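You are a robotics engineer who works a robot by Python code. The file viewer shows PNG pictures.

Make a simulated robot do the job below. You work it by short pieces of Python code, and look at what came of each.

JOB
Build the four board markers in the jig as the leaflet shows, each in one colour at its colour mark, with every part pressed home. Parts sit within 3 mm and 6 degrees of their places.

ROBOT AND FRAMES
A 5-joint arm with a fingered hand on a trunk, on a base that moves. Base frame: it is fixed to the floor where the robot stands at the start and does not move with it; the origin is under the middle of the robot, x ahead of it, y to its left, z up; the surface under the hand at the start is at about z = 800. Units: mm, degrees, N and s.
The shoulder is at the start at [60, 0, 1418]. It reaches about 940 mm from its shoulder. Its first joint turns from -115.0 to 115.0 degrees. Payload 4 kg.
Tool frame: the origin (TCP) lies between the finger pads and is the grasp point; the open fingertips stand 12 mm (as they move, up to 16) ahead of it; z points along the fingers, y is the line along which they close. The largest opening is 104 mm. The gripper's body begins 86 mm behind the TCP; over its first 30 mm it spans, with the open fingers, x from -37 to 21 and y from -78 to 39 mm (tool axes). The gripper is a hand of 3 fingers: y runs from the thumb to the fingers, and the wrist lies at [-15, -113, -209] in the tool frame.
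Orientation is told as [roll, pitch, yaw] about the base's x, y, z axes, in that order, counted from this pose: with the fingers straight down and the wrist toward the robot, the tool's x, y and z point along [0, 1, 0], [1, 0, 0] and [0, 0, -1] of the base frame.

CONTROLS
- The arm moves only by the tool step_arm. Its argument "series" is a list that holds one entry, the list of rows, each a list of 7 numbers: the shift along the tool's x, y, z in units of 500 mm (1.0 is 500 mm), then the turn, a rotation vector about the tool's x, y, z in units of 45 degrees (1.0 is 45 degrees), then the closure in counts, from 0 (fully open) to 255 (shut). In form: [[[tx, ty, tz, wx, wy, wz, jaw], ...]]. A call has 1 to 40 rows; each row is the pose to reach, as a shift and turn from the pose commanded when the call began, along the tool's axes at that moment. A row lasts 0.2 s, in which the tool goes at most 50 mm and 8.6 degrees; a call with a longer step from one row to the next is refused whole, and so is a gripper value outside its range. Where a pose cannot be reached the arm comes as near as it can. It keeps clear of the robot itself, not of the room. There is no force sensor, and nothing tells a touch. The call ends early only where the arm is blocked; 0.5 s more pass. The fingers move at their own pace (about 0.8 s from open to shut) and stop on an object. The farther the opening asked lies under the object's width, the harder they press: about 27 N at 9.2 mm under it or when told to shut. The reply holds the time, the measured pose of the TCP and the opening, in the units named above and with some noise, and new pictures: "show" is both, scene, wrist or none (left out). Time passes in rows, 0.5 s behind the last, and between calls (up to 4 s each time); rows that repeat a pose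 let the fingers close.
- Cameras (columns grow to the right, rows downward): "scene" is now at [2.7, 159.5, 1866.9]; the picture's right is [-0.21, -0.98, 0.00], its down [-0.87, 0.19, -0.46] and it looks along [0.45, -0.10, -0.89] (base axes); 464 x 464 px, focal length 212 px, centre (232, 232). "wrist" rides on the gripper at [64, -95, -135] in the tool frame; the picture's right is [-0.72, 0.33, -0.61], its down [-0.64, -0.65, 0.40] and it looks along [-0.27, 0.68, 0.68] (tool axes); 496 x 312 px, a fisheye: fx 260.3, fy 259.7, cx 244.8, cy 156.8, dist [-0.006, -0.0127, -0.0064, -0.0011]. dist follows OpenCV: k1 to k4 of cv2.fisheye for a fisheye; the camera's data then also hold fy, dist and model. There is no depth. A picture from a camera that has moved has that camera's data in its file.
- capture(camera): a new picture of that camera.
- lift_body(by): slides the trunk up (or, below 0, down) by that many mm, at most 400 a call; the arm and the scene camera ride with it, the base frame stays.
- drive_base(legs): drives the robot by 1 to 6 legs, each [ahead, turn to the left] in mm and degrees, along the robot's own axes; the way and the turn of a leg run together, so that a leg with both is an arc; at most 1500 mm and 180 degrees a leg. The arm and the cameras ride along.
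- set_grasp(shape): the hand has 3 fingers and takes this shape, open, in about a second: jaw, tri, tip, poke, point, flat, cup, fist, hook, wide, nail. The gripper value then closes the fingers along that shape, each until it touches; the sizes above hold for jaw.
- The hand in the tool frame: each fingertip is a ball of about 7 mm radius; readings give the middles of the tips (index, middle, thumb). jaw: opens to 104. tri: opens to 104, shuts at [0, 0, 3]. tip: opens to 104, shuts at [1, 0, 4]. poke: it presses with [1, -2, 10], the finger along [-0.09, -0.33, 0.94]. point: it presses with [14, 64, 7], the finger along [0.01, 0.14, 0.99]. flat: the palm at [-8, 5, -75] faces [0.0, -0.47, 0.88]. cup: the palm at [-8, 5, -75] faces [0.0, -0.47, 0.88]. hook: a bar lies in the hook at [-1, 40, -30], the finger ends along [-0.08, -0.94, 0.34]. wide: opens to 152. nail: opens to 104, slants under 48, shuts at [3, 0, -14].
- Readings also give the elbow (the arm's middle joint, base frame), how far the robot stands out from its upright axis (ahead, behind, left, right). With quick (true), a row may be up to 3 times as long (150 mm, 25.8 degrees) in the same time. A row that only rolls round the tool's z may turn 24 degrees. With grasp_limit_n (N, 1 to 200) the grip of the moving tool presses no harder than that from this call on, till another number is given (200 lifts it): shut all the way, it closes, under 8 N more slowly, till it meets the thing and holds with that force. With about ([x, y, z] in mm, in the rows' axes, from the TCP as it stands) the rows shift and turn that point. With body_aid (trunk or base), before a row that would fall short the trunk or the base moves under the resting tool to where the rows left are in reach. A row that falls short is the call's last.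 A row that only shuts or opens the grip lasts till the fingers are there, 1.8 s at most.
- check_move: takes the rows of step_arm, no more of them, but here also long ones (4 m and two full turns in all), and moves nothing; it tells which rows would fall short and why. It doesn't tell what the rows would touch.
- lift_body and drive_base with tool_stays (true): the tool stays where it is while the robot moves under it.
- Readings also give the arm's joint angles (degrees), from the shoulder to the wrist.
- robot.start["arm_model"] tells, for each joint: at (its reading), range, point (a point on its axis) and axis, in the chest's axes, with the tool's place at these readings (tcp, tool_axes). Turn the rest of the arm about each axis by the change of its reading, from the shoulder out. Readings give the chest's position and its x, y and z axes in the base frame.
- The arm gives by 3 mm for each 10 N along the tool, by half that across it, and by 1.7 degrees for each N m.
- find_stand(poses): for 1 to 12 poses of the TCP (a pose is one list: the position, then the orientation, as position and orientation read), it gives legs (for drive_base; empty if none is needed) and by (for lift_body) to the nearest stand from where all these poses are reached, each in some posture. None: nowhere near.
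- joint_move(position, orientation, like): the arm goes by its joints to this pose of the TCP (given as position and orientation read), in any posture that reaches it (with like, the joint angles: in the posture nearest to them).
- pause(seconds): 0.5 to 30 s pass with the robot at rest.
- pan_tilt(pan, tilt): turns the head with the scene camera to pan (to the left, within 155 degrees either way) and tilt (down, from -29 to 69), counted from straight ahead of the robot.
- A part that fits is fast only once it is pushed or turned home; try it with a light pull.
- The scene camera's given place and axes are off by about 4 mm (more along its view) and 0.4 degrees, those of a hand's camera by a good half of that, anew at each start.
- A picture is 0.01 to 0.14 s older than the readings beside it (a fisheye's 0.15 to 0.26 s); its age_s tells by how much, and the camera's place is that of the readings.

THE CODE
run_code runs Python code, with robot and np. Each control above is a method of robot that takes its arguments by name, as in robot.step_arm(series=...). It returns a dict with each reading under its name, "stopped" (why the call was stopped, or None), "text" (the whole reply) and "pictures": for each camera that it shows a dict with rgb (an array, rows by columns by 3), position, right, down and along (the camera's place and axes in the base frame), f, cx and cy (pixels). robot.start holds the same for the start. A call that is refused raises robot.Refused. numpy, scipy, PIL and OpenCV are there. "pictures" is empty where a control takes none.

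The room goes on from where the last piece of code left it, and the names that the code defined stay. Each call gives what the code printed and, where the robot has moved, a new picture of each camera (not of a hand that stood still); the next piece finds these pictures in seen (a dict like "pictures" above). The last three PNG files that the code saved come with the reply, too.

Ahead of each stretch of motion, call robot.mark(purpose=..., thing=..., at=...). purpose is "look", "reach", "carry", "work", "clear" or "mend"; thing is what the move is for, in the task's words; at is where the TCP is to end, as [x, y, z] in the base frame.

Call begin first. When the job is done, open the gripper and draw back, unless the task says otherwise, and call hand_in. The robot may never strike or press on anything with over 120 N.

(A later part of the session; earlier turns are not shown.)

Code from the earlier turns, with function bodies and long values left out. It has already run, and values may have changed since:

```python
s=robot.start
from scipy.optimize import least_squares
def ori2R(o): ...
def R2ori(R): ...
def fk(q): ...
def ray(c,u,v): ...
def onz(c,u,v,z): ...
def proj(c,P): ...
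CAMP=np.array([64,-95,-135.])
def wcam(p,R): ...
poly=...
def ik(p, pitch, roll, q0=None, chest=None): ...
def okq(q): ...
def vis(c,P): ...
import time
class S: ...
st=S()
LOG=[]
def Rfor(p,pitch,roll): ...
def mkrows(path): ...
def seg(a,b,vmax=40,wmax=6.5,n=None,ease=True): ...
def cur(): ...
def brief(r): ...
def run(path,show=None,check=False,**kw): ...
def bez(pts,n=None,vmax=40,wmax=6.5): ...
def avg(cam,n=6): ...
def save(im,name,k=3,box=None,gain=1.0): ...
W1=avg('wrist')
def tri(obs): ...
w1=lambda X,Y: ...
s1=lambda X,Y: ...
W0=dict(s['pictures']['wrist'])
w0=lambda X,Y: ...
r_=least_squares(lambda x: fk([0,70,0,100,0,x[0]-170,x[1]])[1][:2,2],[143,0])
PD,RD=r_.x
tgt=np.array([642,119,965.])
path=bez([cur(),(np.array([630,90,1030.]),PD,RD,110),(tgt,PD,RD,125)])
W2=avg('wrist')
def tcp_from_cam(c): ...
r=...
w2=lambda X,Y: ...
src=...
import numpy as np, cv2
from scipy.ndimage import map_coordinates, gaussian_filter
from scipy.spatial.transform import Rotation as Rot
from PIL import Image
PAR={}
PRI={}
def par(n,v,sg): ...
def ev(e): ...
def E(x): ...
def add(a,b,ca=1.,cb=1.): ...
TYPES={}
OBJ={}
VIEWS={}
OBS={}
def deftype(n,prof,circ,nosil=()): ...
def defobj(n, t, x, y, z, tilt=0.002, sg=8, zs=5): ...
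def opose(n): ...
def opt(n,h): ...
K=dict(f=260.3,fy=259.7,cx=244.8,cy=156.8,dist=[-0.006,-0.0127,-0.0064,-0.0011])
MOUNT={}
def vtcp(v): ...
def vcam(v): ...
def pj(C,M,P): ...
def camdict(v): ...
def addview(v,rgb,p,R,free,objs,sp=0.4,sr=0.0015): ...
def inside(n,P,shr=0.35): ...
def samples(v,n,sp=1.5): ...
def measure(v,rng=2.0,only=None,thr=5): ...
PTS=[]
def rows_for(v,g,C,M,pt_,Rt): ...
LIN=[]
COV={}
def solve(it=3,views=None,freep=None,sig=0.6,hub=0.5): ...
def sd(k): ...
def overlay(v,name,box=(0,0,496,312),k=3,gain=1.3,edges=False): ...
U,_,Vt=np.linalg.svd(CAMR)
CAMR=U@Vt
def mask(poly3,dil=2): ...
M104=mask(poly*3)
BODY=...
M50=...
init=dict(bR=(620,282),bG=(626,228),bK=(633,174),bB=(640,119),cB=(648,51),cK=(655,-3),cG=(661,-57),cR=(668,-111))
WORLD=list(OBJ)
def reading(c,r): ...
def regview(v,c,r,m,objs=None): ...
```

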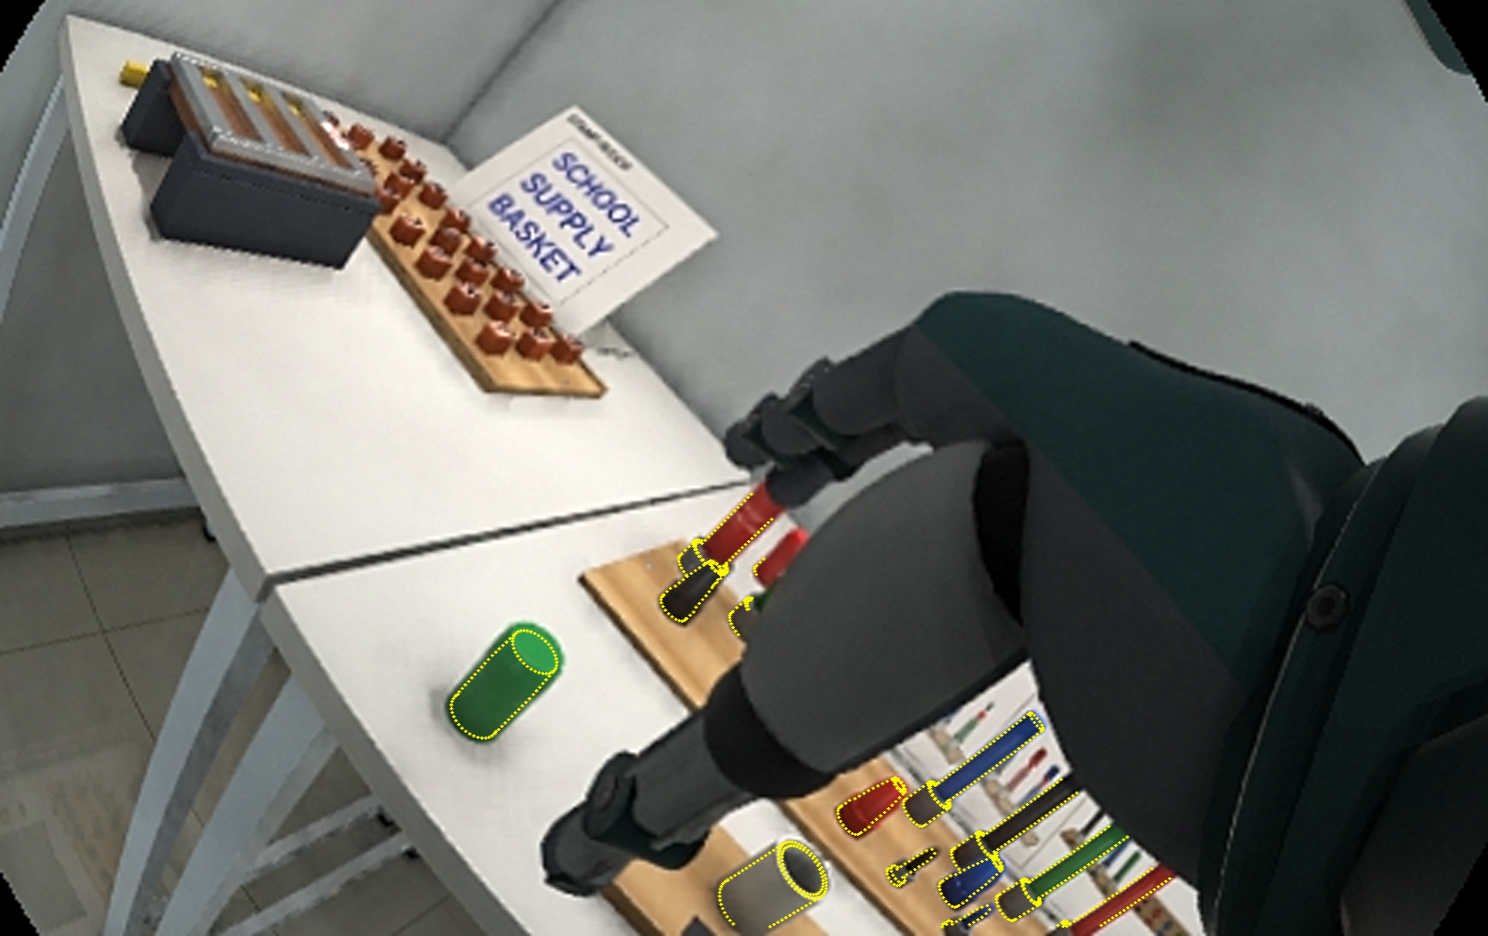

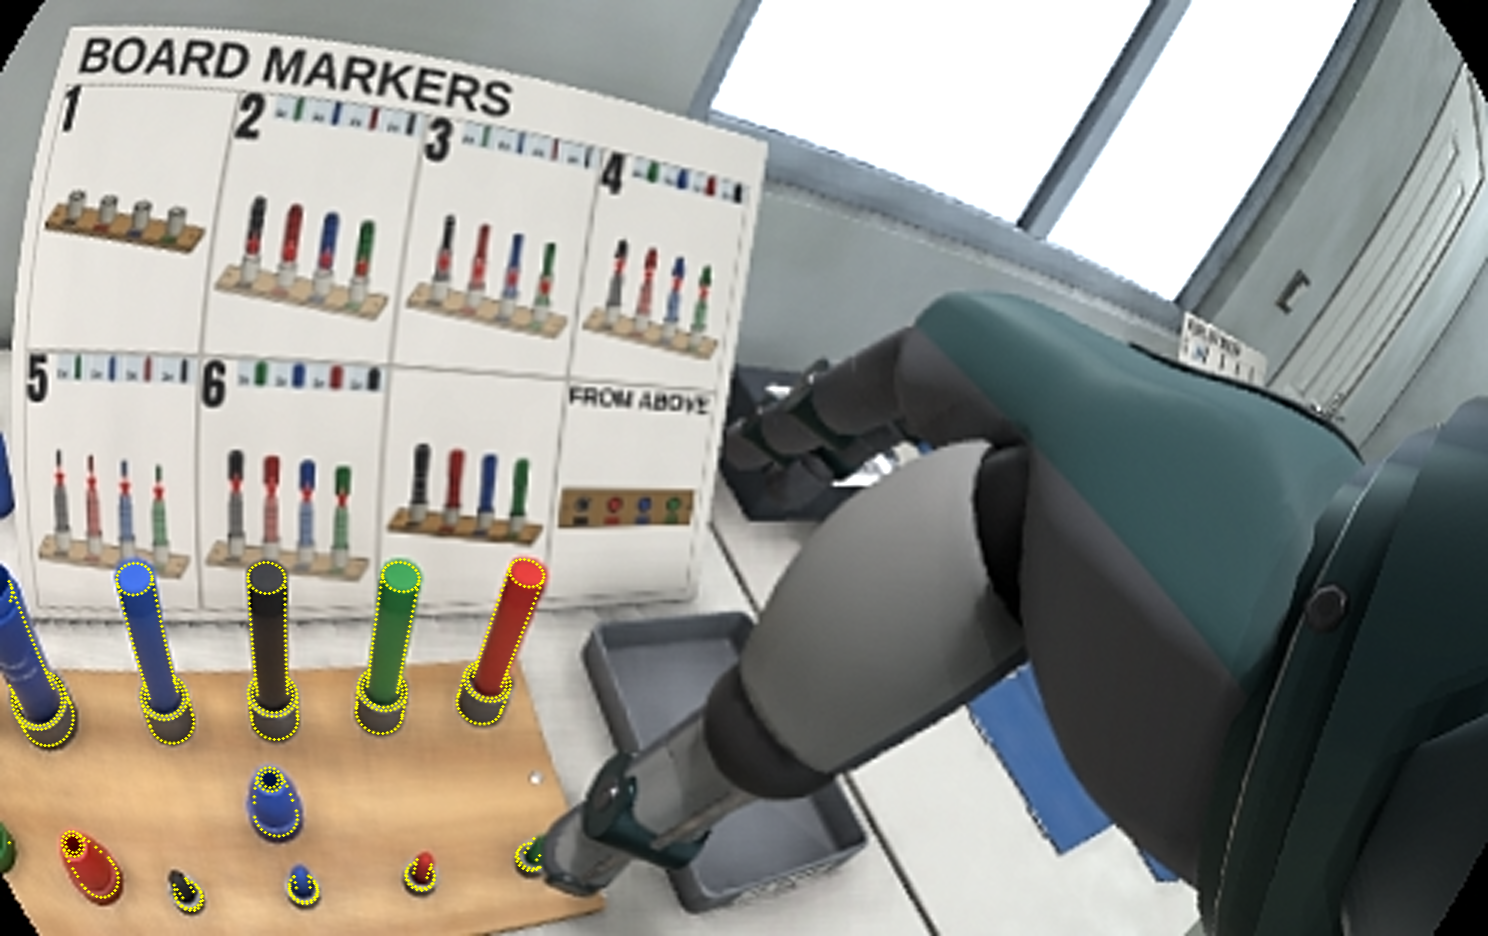

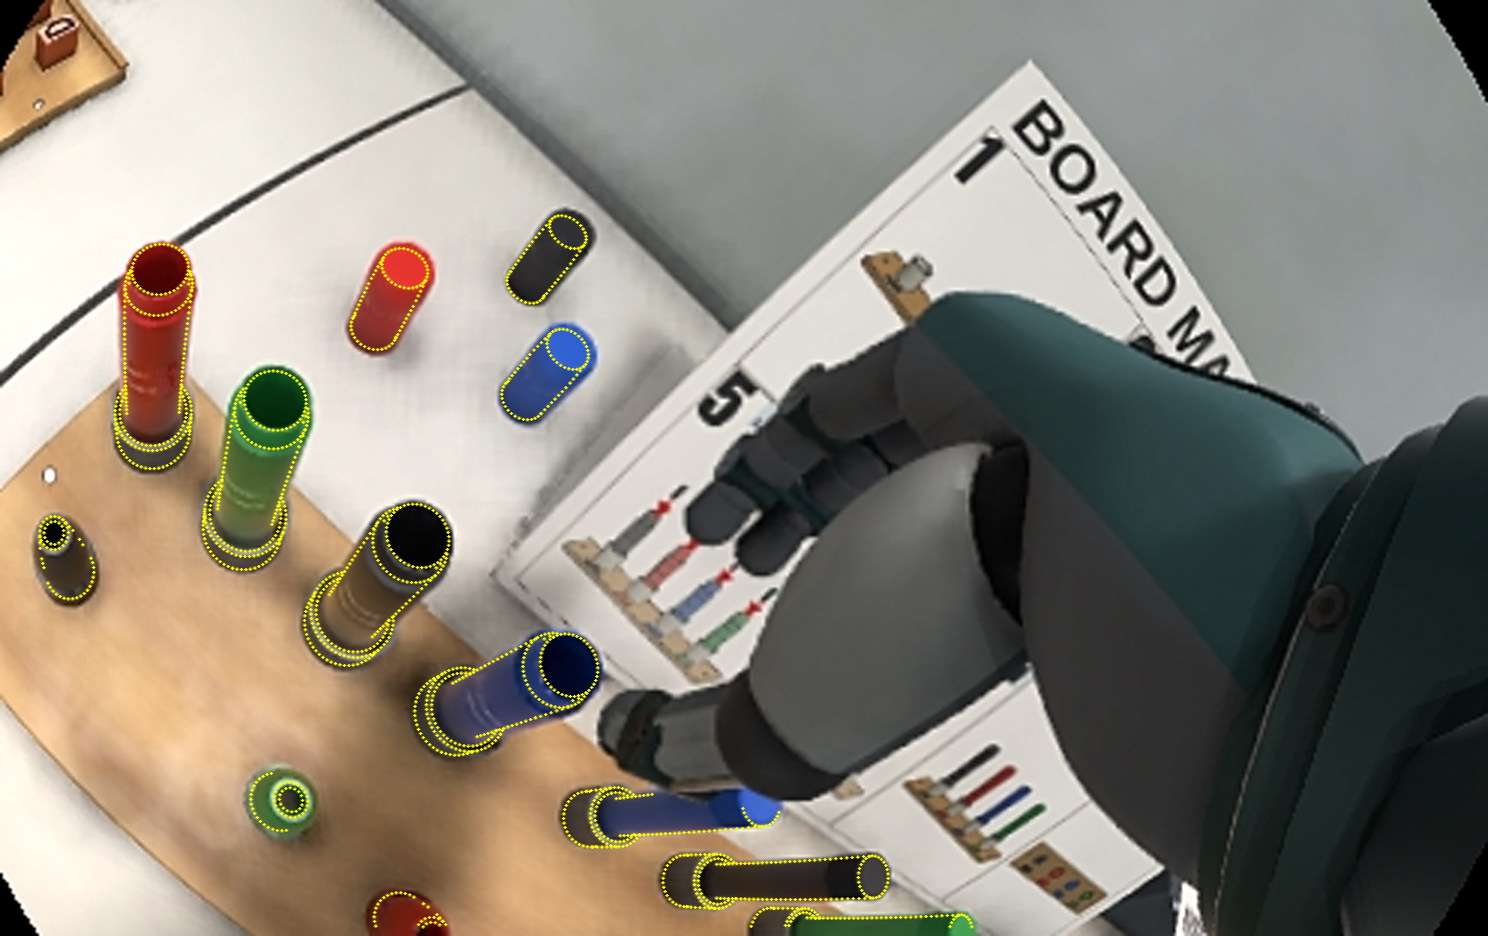

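```python
for k,v in dict(b_r=12,b_rn=10.5,b_ri=9.6,hb_r=16.8,hb_ri=15,c_r=8,hc_r=12.8,hc_ri=11,k_r=12,k_r2=11,k_rm=9.5,k_rt=6.2,k_ri=4.2,p_r=13,p_rt=13,s_r=16,s_ri=13.5,n_r=3.8,hn_r=7.5,hn_h=8,hc_h=22).items(): par(k,v,3)
PTS[:]=[(a,b,c,d,e,2.) for a,b,c,d,e,f in PTS]
t0=time.time()
for rg in (2.5,2,1.5,1.5,1.25):
    for v in VIEWS: measure(v,rg)
    print(solve(2))
print(time.time()-t0)
def dims(): print({k:(round(float(v),1)) for k,v in PAR.items() if k[0]=='z' or '_' in k})
def mnt(): print('mount',[round(float(PAR['m.t%d'%i]),2) for i in range(3)],[round(sd('m.t%d'%i),2) for i in range(3)],np.degrees([PAR['m.r%d'%i] for i in range(3)]).round(2),round(PAR['m.f'],4))
def pos(ns): 
    for n in ns:
        b,a,_,_=opose(n); print(n,b.round(1),np.degrees(a[:2]).round(1),round(sd(n+'.x'),2),round(sd(n+'.y'),2))
dims(); mnt(); pos([n for n in WORLD if n[0]!='h'])
for v in VIEWS: print(v,[round(float(PAR[f'{v}.t{i}']),2) for i in range(3)],np.degrees([PAR[f'{v}.r{i}'] for i in range(3)]).round(2))
overlay('v2','a.png',(0,70,240,312),6,1.4); overlay('v1','b.png',(0,175,215,312),7); overlay('v0','c.png',(135,190,350,312),7,1.6);
```

```text
{'v0': 0.23, 'v1': 0.34, 'v2': 0.38}
{'v0': 0.2, 'v1': 0.24, 'v2': 0.27}
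{'v0': 0.18, 'v1': 0.21, 'v2': 0.22}
{'v0': 0.18, 'v1': 0.19, 'v2': 0.2}
{'v0': 0.17, 'v1': 0.18, 'v2': 0.19}
19.30560827255249
{'zt': 798.2, 'zb': 806.3, 'zj': 811.8, 'b_r': 12.7, 'b_h': 97.6, 'b_rn': 9.6, 'b_H': 105.3, 'b_ri': 9.7, 'hb_r': 17.4, 'hb_ri': 15.4, 'hb_h': 21.7, 'c_r': 8.2, 'c_H': 112.5, 'hc_r': 12.5, 'hc_ri': 12.2, 'hc_h': 24.6, 'k_r': 12.9, 'k_h': 11.6, 'k_r2': 12.8, 'k_rt': 4.9, 'k_H': 42.4, 'k_ri': 4.8, 'k_rm': 10.2, 'k_hm': 31.0, 'n_r': 4.2, 'n_h': 28.4, 'n_H': 35.0, 'hn_r': 6.2, 'hn_ri': 5.0, 'hn_h': 9.9, 'p_r': 13.7, 'p_rt': 13.8, 'p_h': 32.2, 'p_H': 50.3, 's_r': 17.1, 's_ri': 14.2, 's_h': 39.4}
mount [-2.72, -1.6, -1.42] [0.86, 0.8, 1.43] [-0.09  0.21 -0.11] 0.0006
bR [617.7 282.2 806.3] [ 0. -0.] 1.02 1.17
bG [624.6 227.7 806.3] [0.  0.1] 0.98 1.08
bK [631.5 173.2 806.3] [ 0.2 -0. ] 0.94 0.99
bB [638.4 118.5 806.3] [ 0.  -0.1] 0.89 0.92
cB [647.   49.1 806.3] [-0.  -0.1] 0.88 0.86
cK [654.1  -5.4 806.3] [-0.1 -0.1] 0.88 0.83
cG [660.6 -59.8 806.3] [ 0.1 -0. ] 0.91 0.83
cR [ 667.4 -114.1  806.3] [-0.1 -0.1] 0.97 0.86
kK [556.4 257.6 806.3] [-0. -0.] 0.92 1.04
kG [563.5 144.5 806.3] [ 0. -0.] 0.79 0.86
kR [561.2  83.6 806.3] [ 0. -0.] 0.74 0.78
kB [601.8  -5.8 806.3] [ 0. -0.] 0.77 0.75
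nK [556.8  37.6 806.3] [0.1 0.1] 0.85 0.78
nB [565.7 -16.7 806.3] [-0.1 -0.2] 0.88 0.76
nR [573.  -71.4 806.3] [-0. -0.] 0.9 0.79
nG [ 578.2 -124.   806.3] [-0.  -0.1] 0.94 0.89
pR [737.  269.4 798.2] [-0. -0.] 1.22 1.31
pB [778.6 198.2 798.2] [ 0. -0.] 1.27 1.22
pK [833.5 248.3 798.2] [-0. -0.] 1.5 1.41
pG [361.6 233.3 798.2] [ 0. -0.] 1.21 0.95
sK [415.6  97.8 811.8] [-0. -0.] 4.45 0.97
sR [427.   25.  811.8] [0. 0.] 8.0 8.0
sB [435.  -50.  811.8] [0. 0.] 8.0 8.0
sG [ 443.  -125.   811.8] [0. 0.] 8.0 8.0
v0 [0.01, 0.06, -0.13] [0.1  0.06 0.01]
v1 [-0.2, 0.22, -0.09] [-0.03 -0.04  0.11]
v2 [0.29, -0.15, 0.24] [-0.08 -0.01 -0.04]
at 6 s; pictures: a.png, b.png, c.png
```

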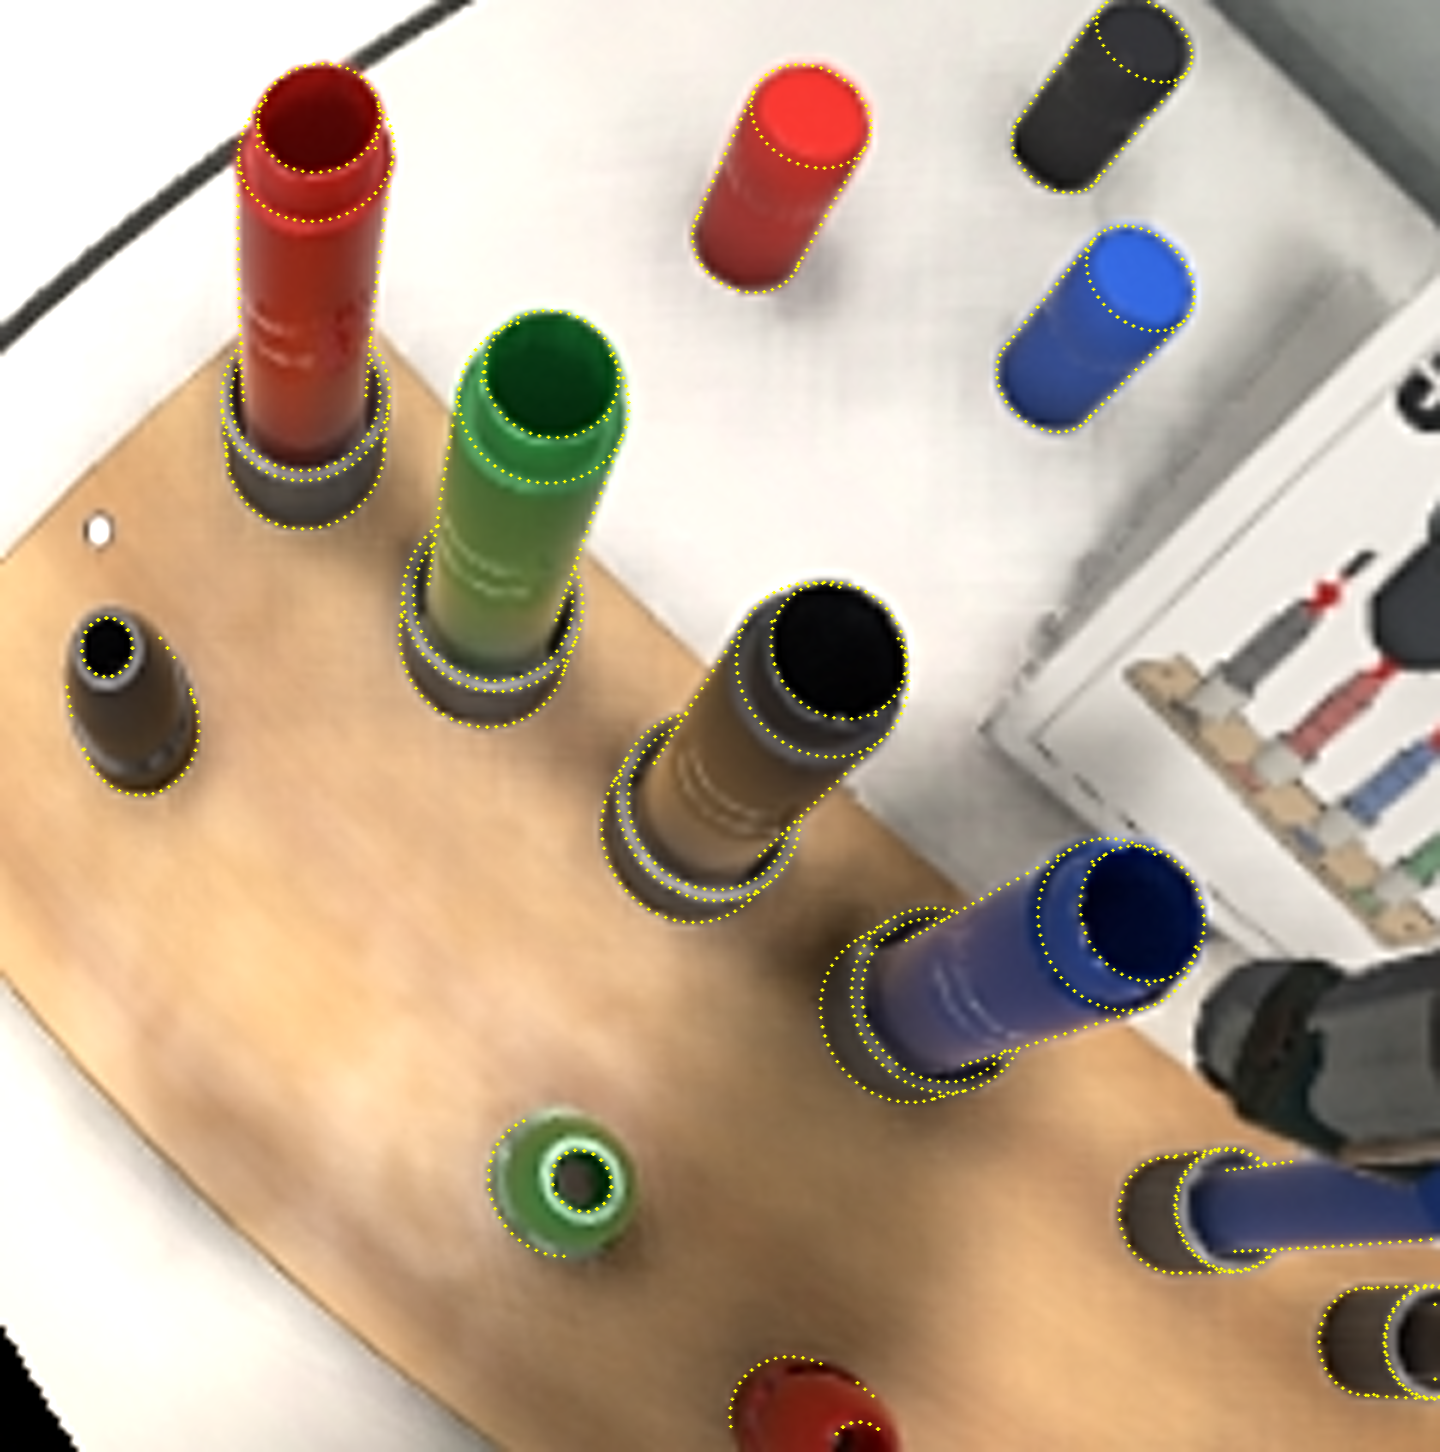

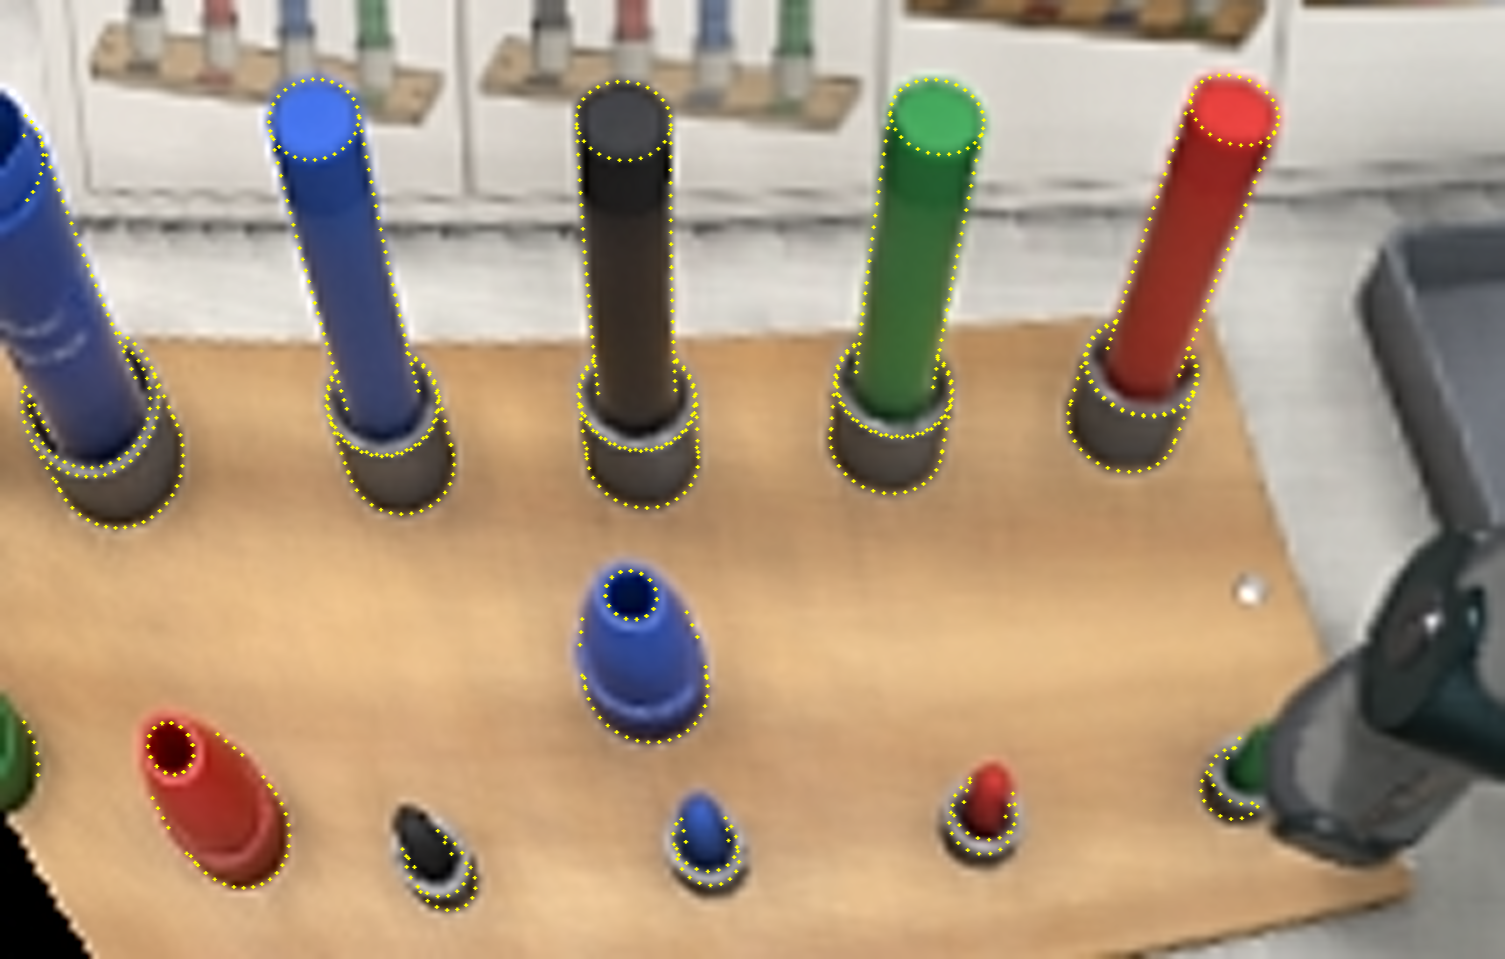

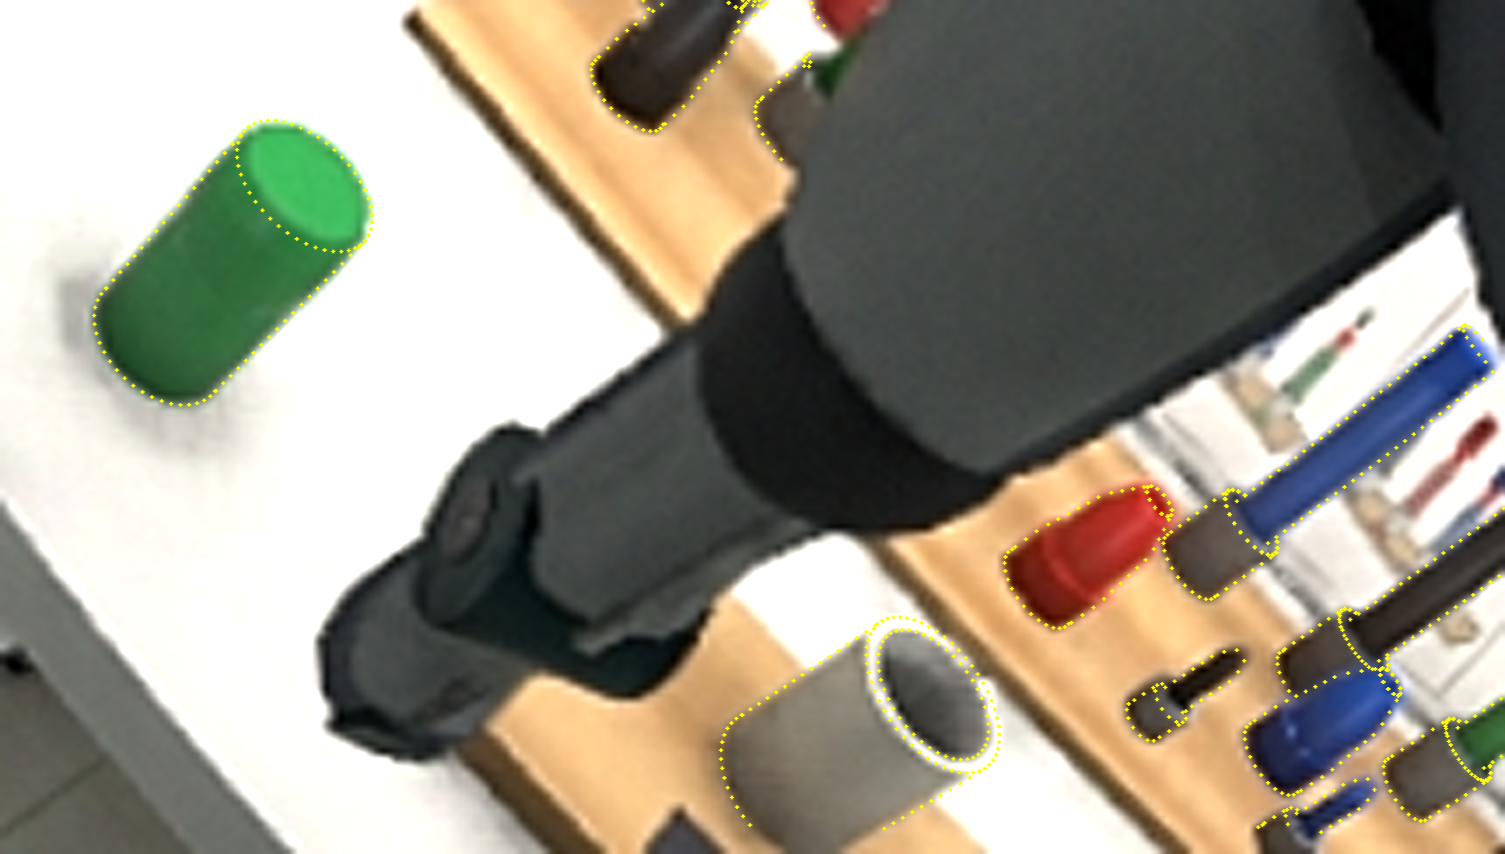

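```python
for k,v in dict(k_rt=6.7,k_ri=4.5,k_rm=9.8,k_hm=30,k_r2=11.5,hn_r=7.8,hn_h=10,hc_ri=10.8,b_rn=10.4,b_h=95.5).items(): par(k,v,0.5 if k in('k_rt','hn_r','hc_ri','b_rn') else 2)
for n in ['nK','nB','nR','nG']:
    i=['nK','nB','nR','nG'].index(n)
    for m_ in (n,'h'+n): PAR[m_+'.x']=558.3+6.9*i; PAR[m_+'.y']=37.7-54.55*i
for rg in (1.25,1.25):
    for v in VIEWS: measure(v,rg)
    print(solve(2))
dims(); mnt(); pos(['bB','nK','nB','nR','nG'])
def offs(v): 
    c=VIEWS[v]['raw'][0]; return vtcp(v)[0]-c['cmd'][0]
def tcp_for(P,hold,z,pitch=None,roll=None):
    # TCP (x,y) such that tool-frame point 'hold' is over P
    p=np.array([P[0],P[1],z],float)
    for _ in range(3):
        R=Rfor(p,PD if pitch is None else pitch,RD if roll is None else roll)[0]; h=R@np.array(hold,float); p=np.array([P[0]-h[0],P[1]-h[1],z])
    return p
print(offs('v2'))
tgt=tcp_for(opose('bB')[0],[-2.8,1,0],885)-offs('v2'); print(tgt)
robot.mark(purpose='reach',thing='blue barrel',at=tgt.tolist())
r=run(bez([cur(),(np.r_[tgt[:2],945],PD,RD,125),(np.r_[tgt[:2],920],PD,RD,125),(tgt,PD,RD,135)],vmax=25))
W3=avg('wrist',4); regview('v3',W3,r,M50); print(offs('v3')); overlay('v3','a.png');
```

```text
{'v0': 0.17, 'v1': 0.18, 'v2': 0.17}
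{'v0': 0.17, 'v1': 0.18, 'v2': 0.16}
{'zt': 798.3, 'zb': 806.6, 'zj': 811.9, 'b_r': 12.9, 'b_h': 94.4, 'b_rn': 10.2, 'b_H': 105.4, 'b_ri': 9.7, 'hb_r': 17.5, 'hb_ri': 15.5, 'hb_h': 21.6, 'c_r': 8.2, 'c_H': 112.2, 'hc_r': 12.7, 'hc_ri': 10.6, 'hc_h': 25.4, 'k_r': 12.9, 'k_h': 11.7, 'k_r2': 12.5, 'k_rt': 6.8, 'k_H': 42.0, 'k_ri': 4.9, 'k_rm': 10.3, 'k_hm': 30.1, 'n_r': 4.1, 'n_h': 28.3, 'n_H': 35.1, 'hn_r': 7.5, 'hn_ri': 5.0, 'hn_h': 10.1, 'p_r': 13.7, 'p_rt': 13.9, 'p_h': 28.0, 'p_H': 50.1, 's_r': 17.2, 's_ri': 14.2, 's_h': 39.5}
mount [-2.61, -1.52, -1.48] [0.86, 0.8, 1.42] [-0.08  0.2  -0.15] 0.0004
bB [638.4 118.8 806.6] [-0.  -0.1] 0.89 0.92
nK [557.8  37.8 806.6] [-0.  0.] 0.84 0.78
nB [564.7 -16.8 806.6] [0.1 0. ] 0.87 0.76
nR [571.3 -70.5 806.6] [0.1 0. ] 0.89 0.8
nG [ 578.1 -125.2  806.6] [-0. -0.] 0.92 0.87
[ 1.07377432 -2.24776459  1.02170922]
[635.79640733 123.58864522 883.97829078]
{'time_s': 7.9, 'position': [637.8, 122.3, 885.2], 'orientation': [-0.1, -0.2, 10.6], 'width': 49.7, 'joint angles': [-10.5, 82.4, 0.0, 81.6, 0.0, -21.3, -0.1], 'chest position': [0.6, 1.2, 1417.4], 'stopped': None}
  err [ 2.  -1.3  1.2] [-0.1 -0.2  0. ]
[ 1.79649593 -0.08726262  1.71785605]
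at 8 s; pictures: scene, wrist, a.png
```

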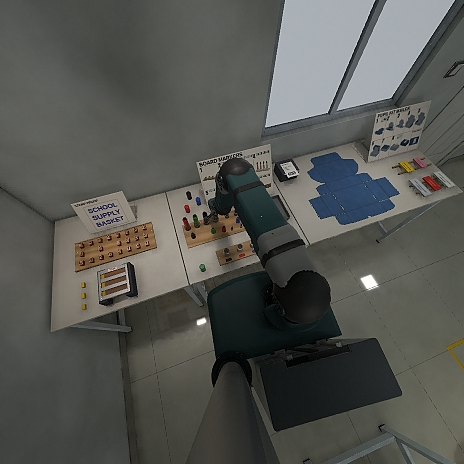

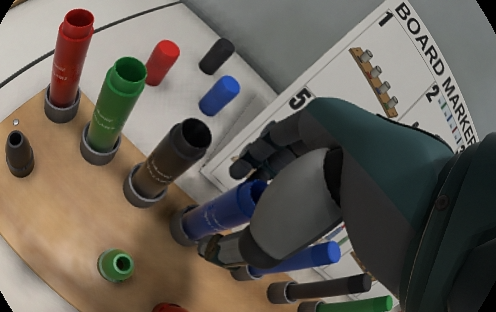

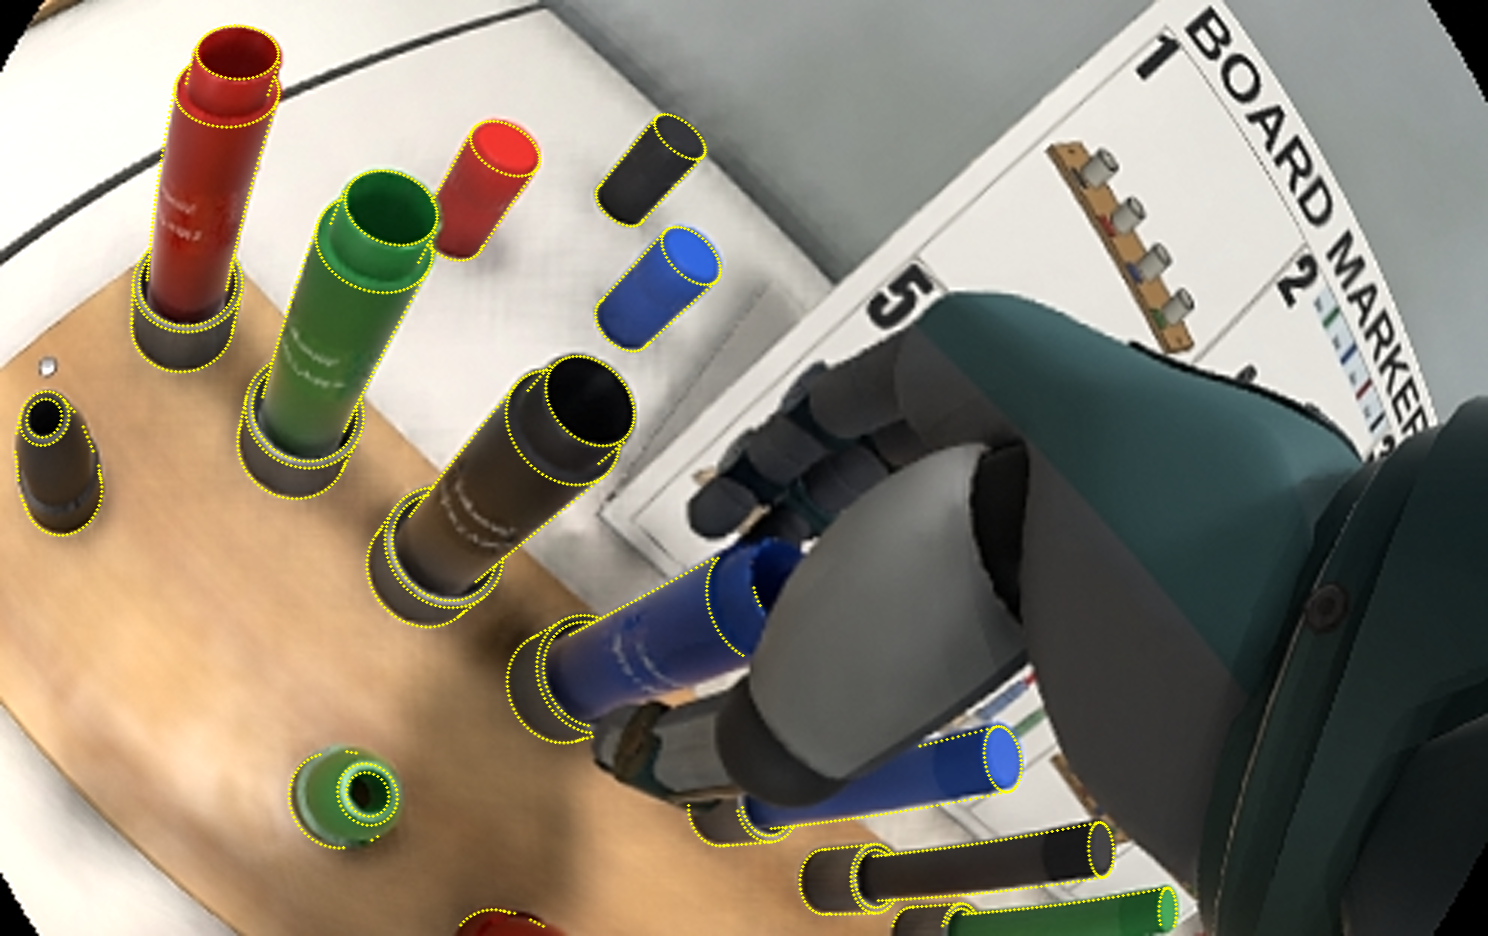

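```python
def fitv(v,rgs=(2,1.5,1.25),glob=True):
    for rg in rgs:
        measure(v,rg); out=solve(2) if glob else solve(2,views=[v],freep=lambda k:k.startswith(v+'.'))
    print(out if len(out)<4 else {k:out[k] for k in list(out)[-3:]})
    print(v,'dpose',[round(float(PAR[f'{v}.t{i}']),2) for i in range(3)],np.degrees([PAR[f'{v}.r{i}'] for i in range(3)]).round(2),'offs',offs(v).round(2))
def intool(v,n,hs=None):
    p,R=vtcp(v); b,a,_,_=opose(n); bt=R.T@(b-p); at=R.T@a
    x0=bt-at*bt[2]/at[2]
    print(n,'in tool: axis at z=0',x0[:2].round(2),'base',bt.round(2),'tilt',np.degrees(at[:2]).round(2)); return bt,at
fitv('v3'); mnt(); dims(); intool('v3','bB')
for v in VIEWS:
    c,r=VIEWS[v]['raw']; p1,p2,p3,R=reading(c,r); p=vtcp(v)[0]; print(v,(p1-p).round(1),(p2-p).round(1),(p3-p).round(1))
print(r['text'])
```

```text
{'v1': 0.18, 'v2': 0.17, 'v3': 0.16}
v3 dpose [-0.34, -0.09, -0.02] [ 0.02  0.03 -0.03] offs [ 1.45 -0.18  1.7 ]
mount [-2.5, -1.81, -1.36] [0.83, 0.74, 1.33] [-0.08  0.24 -0.16] 0.0014
{'zt': 798.2, 'zb': 806.2, 'zj': 811.8, 'b_r': 12.9, 'b_h': 94.4, 'b_rn': 10.6, 'b_H': 105.0, 'b_ri': 9.8, 'hb_r': 17.4, 'hb_ri': 15.5, 'hb_h': 21.7, 'c_r': 8.3, 'c_H': 112.2, 'hc_r': 12.7, 'hc_ri': 10.7, 'hc_h': 25.6, 'k_r': 12.9, 'k_h': 16.7, 'k_r2': 12.4, 'k_rt': 6.8, 'k_H': 41.9, 'k_ri': 4.9, 'k_rm': 10.4, 'k_hm': 29.9, 'n_r': 4.1, 'n_h': 28.3, 'n_H': 35.1, 'hn_r': 7.4, 'hn_ri': 5.0, 'hn_h': 10.1, 'p_r': 13.7, 'p_rt': 13.8, 'p_h': 24.3, 'p_H': 50.2, 's_r': 17.2, 's_ri': 14.2, 's_h': 39.4}
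bB in tool: axis at z=0 [-4.76  0.49] base [-4.56  0.25 79.43] tilt [-0.14  0.18]
v0 [0.6 0.1 0.6] [-0.7 -1.  -0.1] [ 0.2  0.8 -0.3]
v1 [1.2 0.2 0.8] [-0.6 -0.9 -0.2] [-0.  -0.1 -0.4]
v2 [-0.1  0.4 -0.4] [-1.6 -1.   0. ] [-0.2  1.  -0.2]
v3 [0.1 1.5 0. ] [ 0.6 -1.1 -0.5] [ 0.3 -0.2  0.5]
time_s: 7.9
position: [637.8, 122.3, 885.2]
orientation: [-0.1, -0.2, 10.6]
width: 49.7
shape: jaw
fingertips: [[5.4, 31.9, 3.7], [-11.2, 31.7, 3.3], [0.5, -32.9, 2.5]]
joint angles: [-10.5, 82.4, 0.0, 81.6, 0.0, -21.3, -0.1]
elbow: [396.6, 61.5, 1427.2]
joints allow a turn about the tool's z of: [0.0, 0.0]
trunk travel left (down, up): [-931.0, 59.0]
robot x, y, heading: [4.6, 2.5, -0.2]
stands out: [705.0, 286.0, 326.0, 326.0]
chest position: [0.6, 1.2, 1417.4]
chest axes: [[1.0, 0.0, -0.0001], [0.0, 1.0, -0.0001], [0.0001, 0.0001, 1.0]]
head pan, tilt: [-12.2, 62.6]
at 8 s; pictures: none, as the robot has not moved
```

```python
tgt=st.p+st.R@np.array([-1.8,0,0])
r=run([(tgt,PD,RD,150),(tgt,PD,RD,175),(tgt,PD,RD,200),(tgt,PD,RD,255)],grasp_limit_n=25)
print(r['fingertips'])
W4=avg('wrist',4); regview('v4',W4,r,M50); print(offs('v4')); overlay('v4','a.png');
```

```text
{'time_s': 10.2, 'position': [635.8, 119.7, 886.7], 'orientation': [-0.2, -0.2, 10.5], 'width': 20.9, 'joint angles': [-10.3, 82.6, 0.0, 81.5, 0.0, -21.3, -0.3], 'chest position': [0.6, 1.2, 1417.4], 'stopped': None}
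  err [-0.3 -2.1  2.7] [-0.2 -0.2  0.1]
[[6.2, 13.6, 3.5], [-11.6, 19.5, 3.0], [1.2, -13.2, 0.8]]
[ 0.58269266 -1.11026724  1.8585754 ]
at 10 s; pictures: scene, wrist, a.png
```

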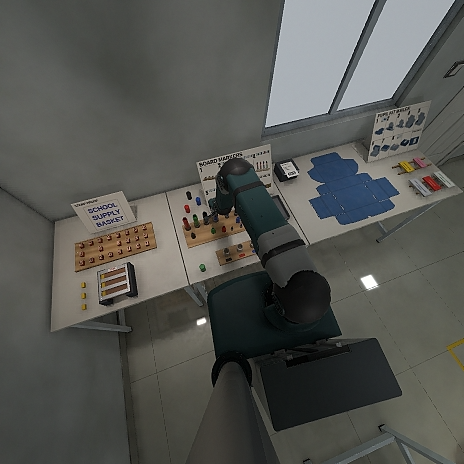

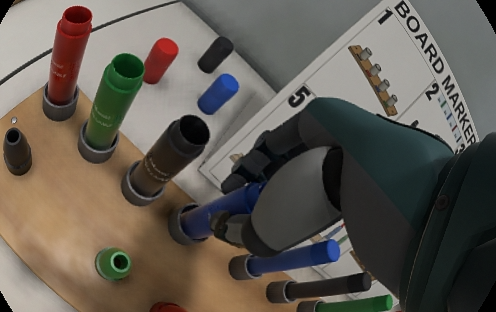

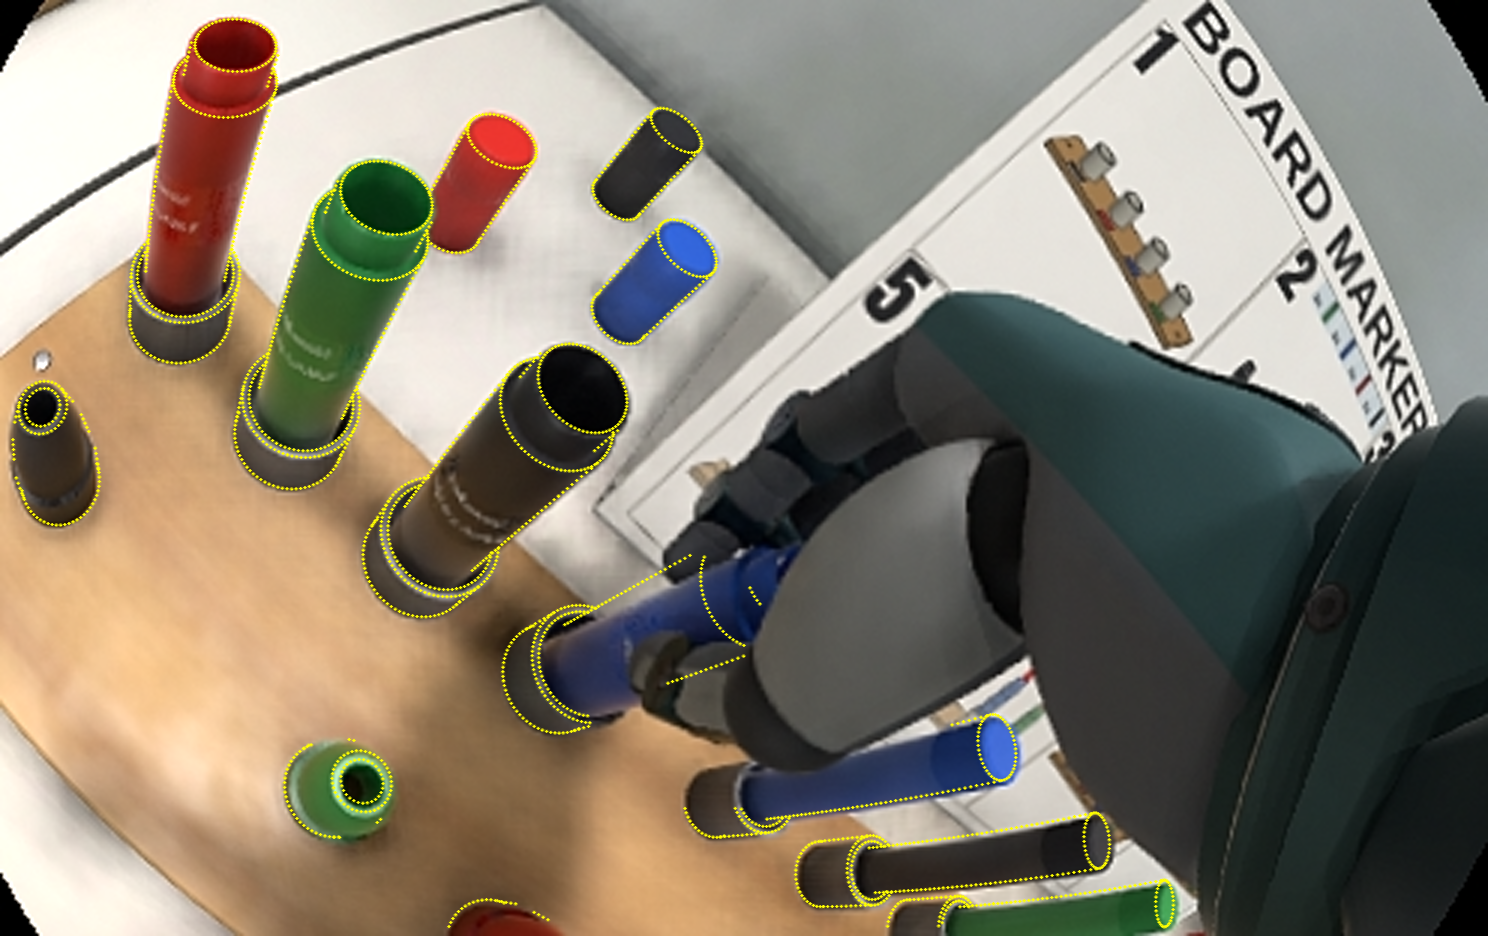

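```python
save(W4['rgb'],'a.png',10,(155,150,285,265),1.9); save(W3['rgb'],'b.png',10,(155,150,285,265),1.9)
print(r['text'])
```

```text
time_s: 10.2
position: [635.8, 119.7, 886.7]
orientation: [-0.2, -0.2, 10.5]
width: 20.9
shape: jaw
fingertips: [[6.2, 13.6, 3.5], [-11.6, 19.5, 3.0], [1.2, -13.2, 0.8]]
joint angles: [-10.3, 82.6, 0.0, 81.5, 0.0, -21.3, -0.3]
elbow: [393.8, 59.1, 1424.9]
joints allow a turn about the tool's z of: [0.0, 0.0]
trunk travel left (down, up): [-931.0, 59.0]
robot x, y, heading: [4.6, 2.5, -0.2]
stands out: [697.0, 286.0, 326.0, 326.0]
chest position: [0.6, 1.2, 1417.4]
chest axes: [[1.0, 0.0, -0.0001], [0.0, 1.0, -0.0001], [0.0001, 0.0001, 1.0]]
head pan, tilt: [-12.2, 62.6]
at 10 s; pictures: a.png, b.png
```

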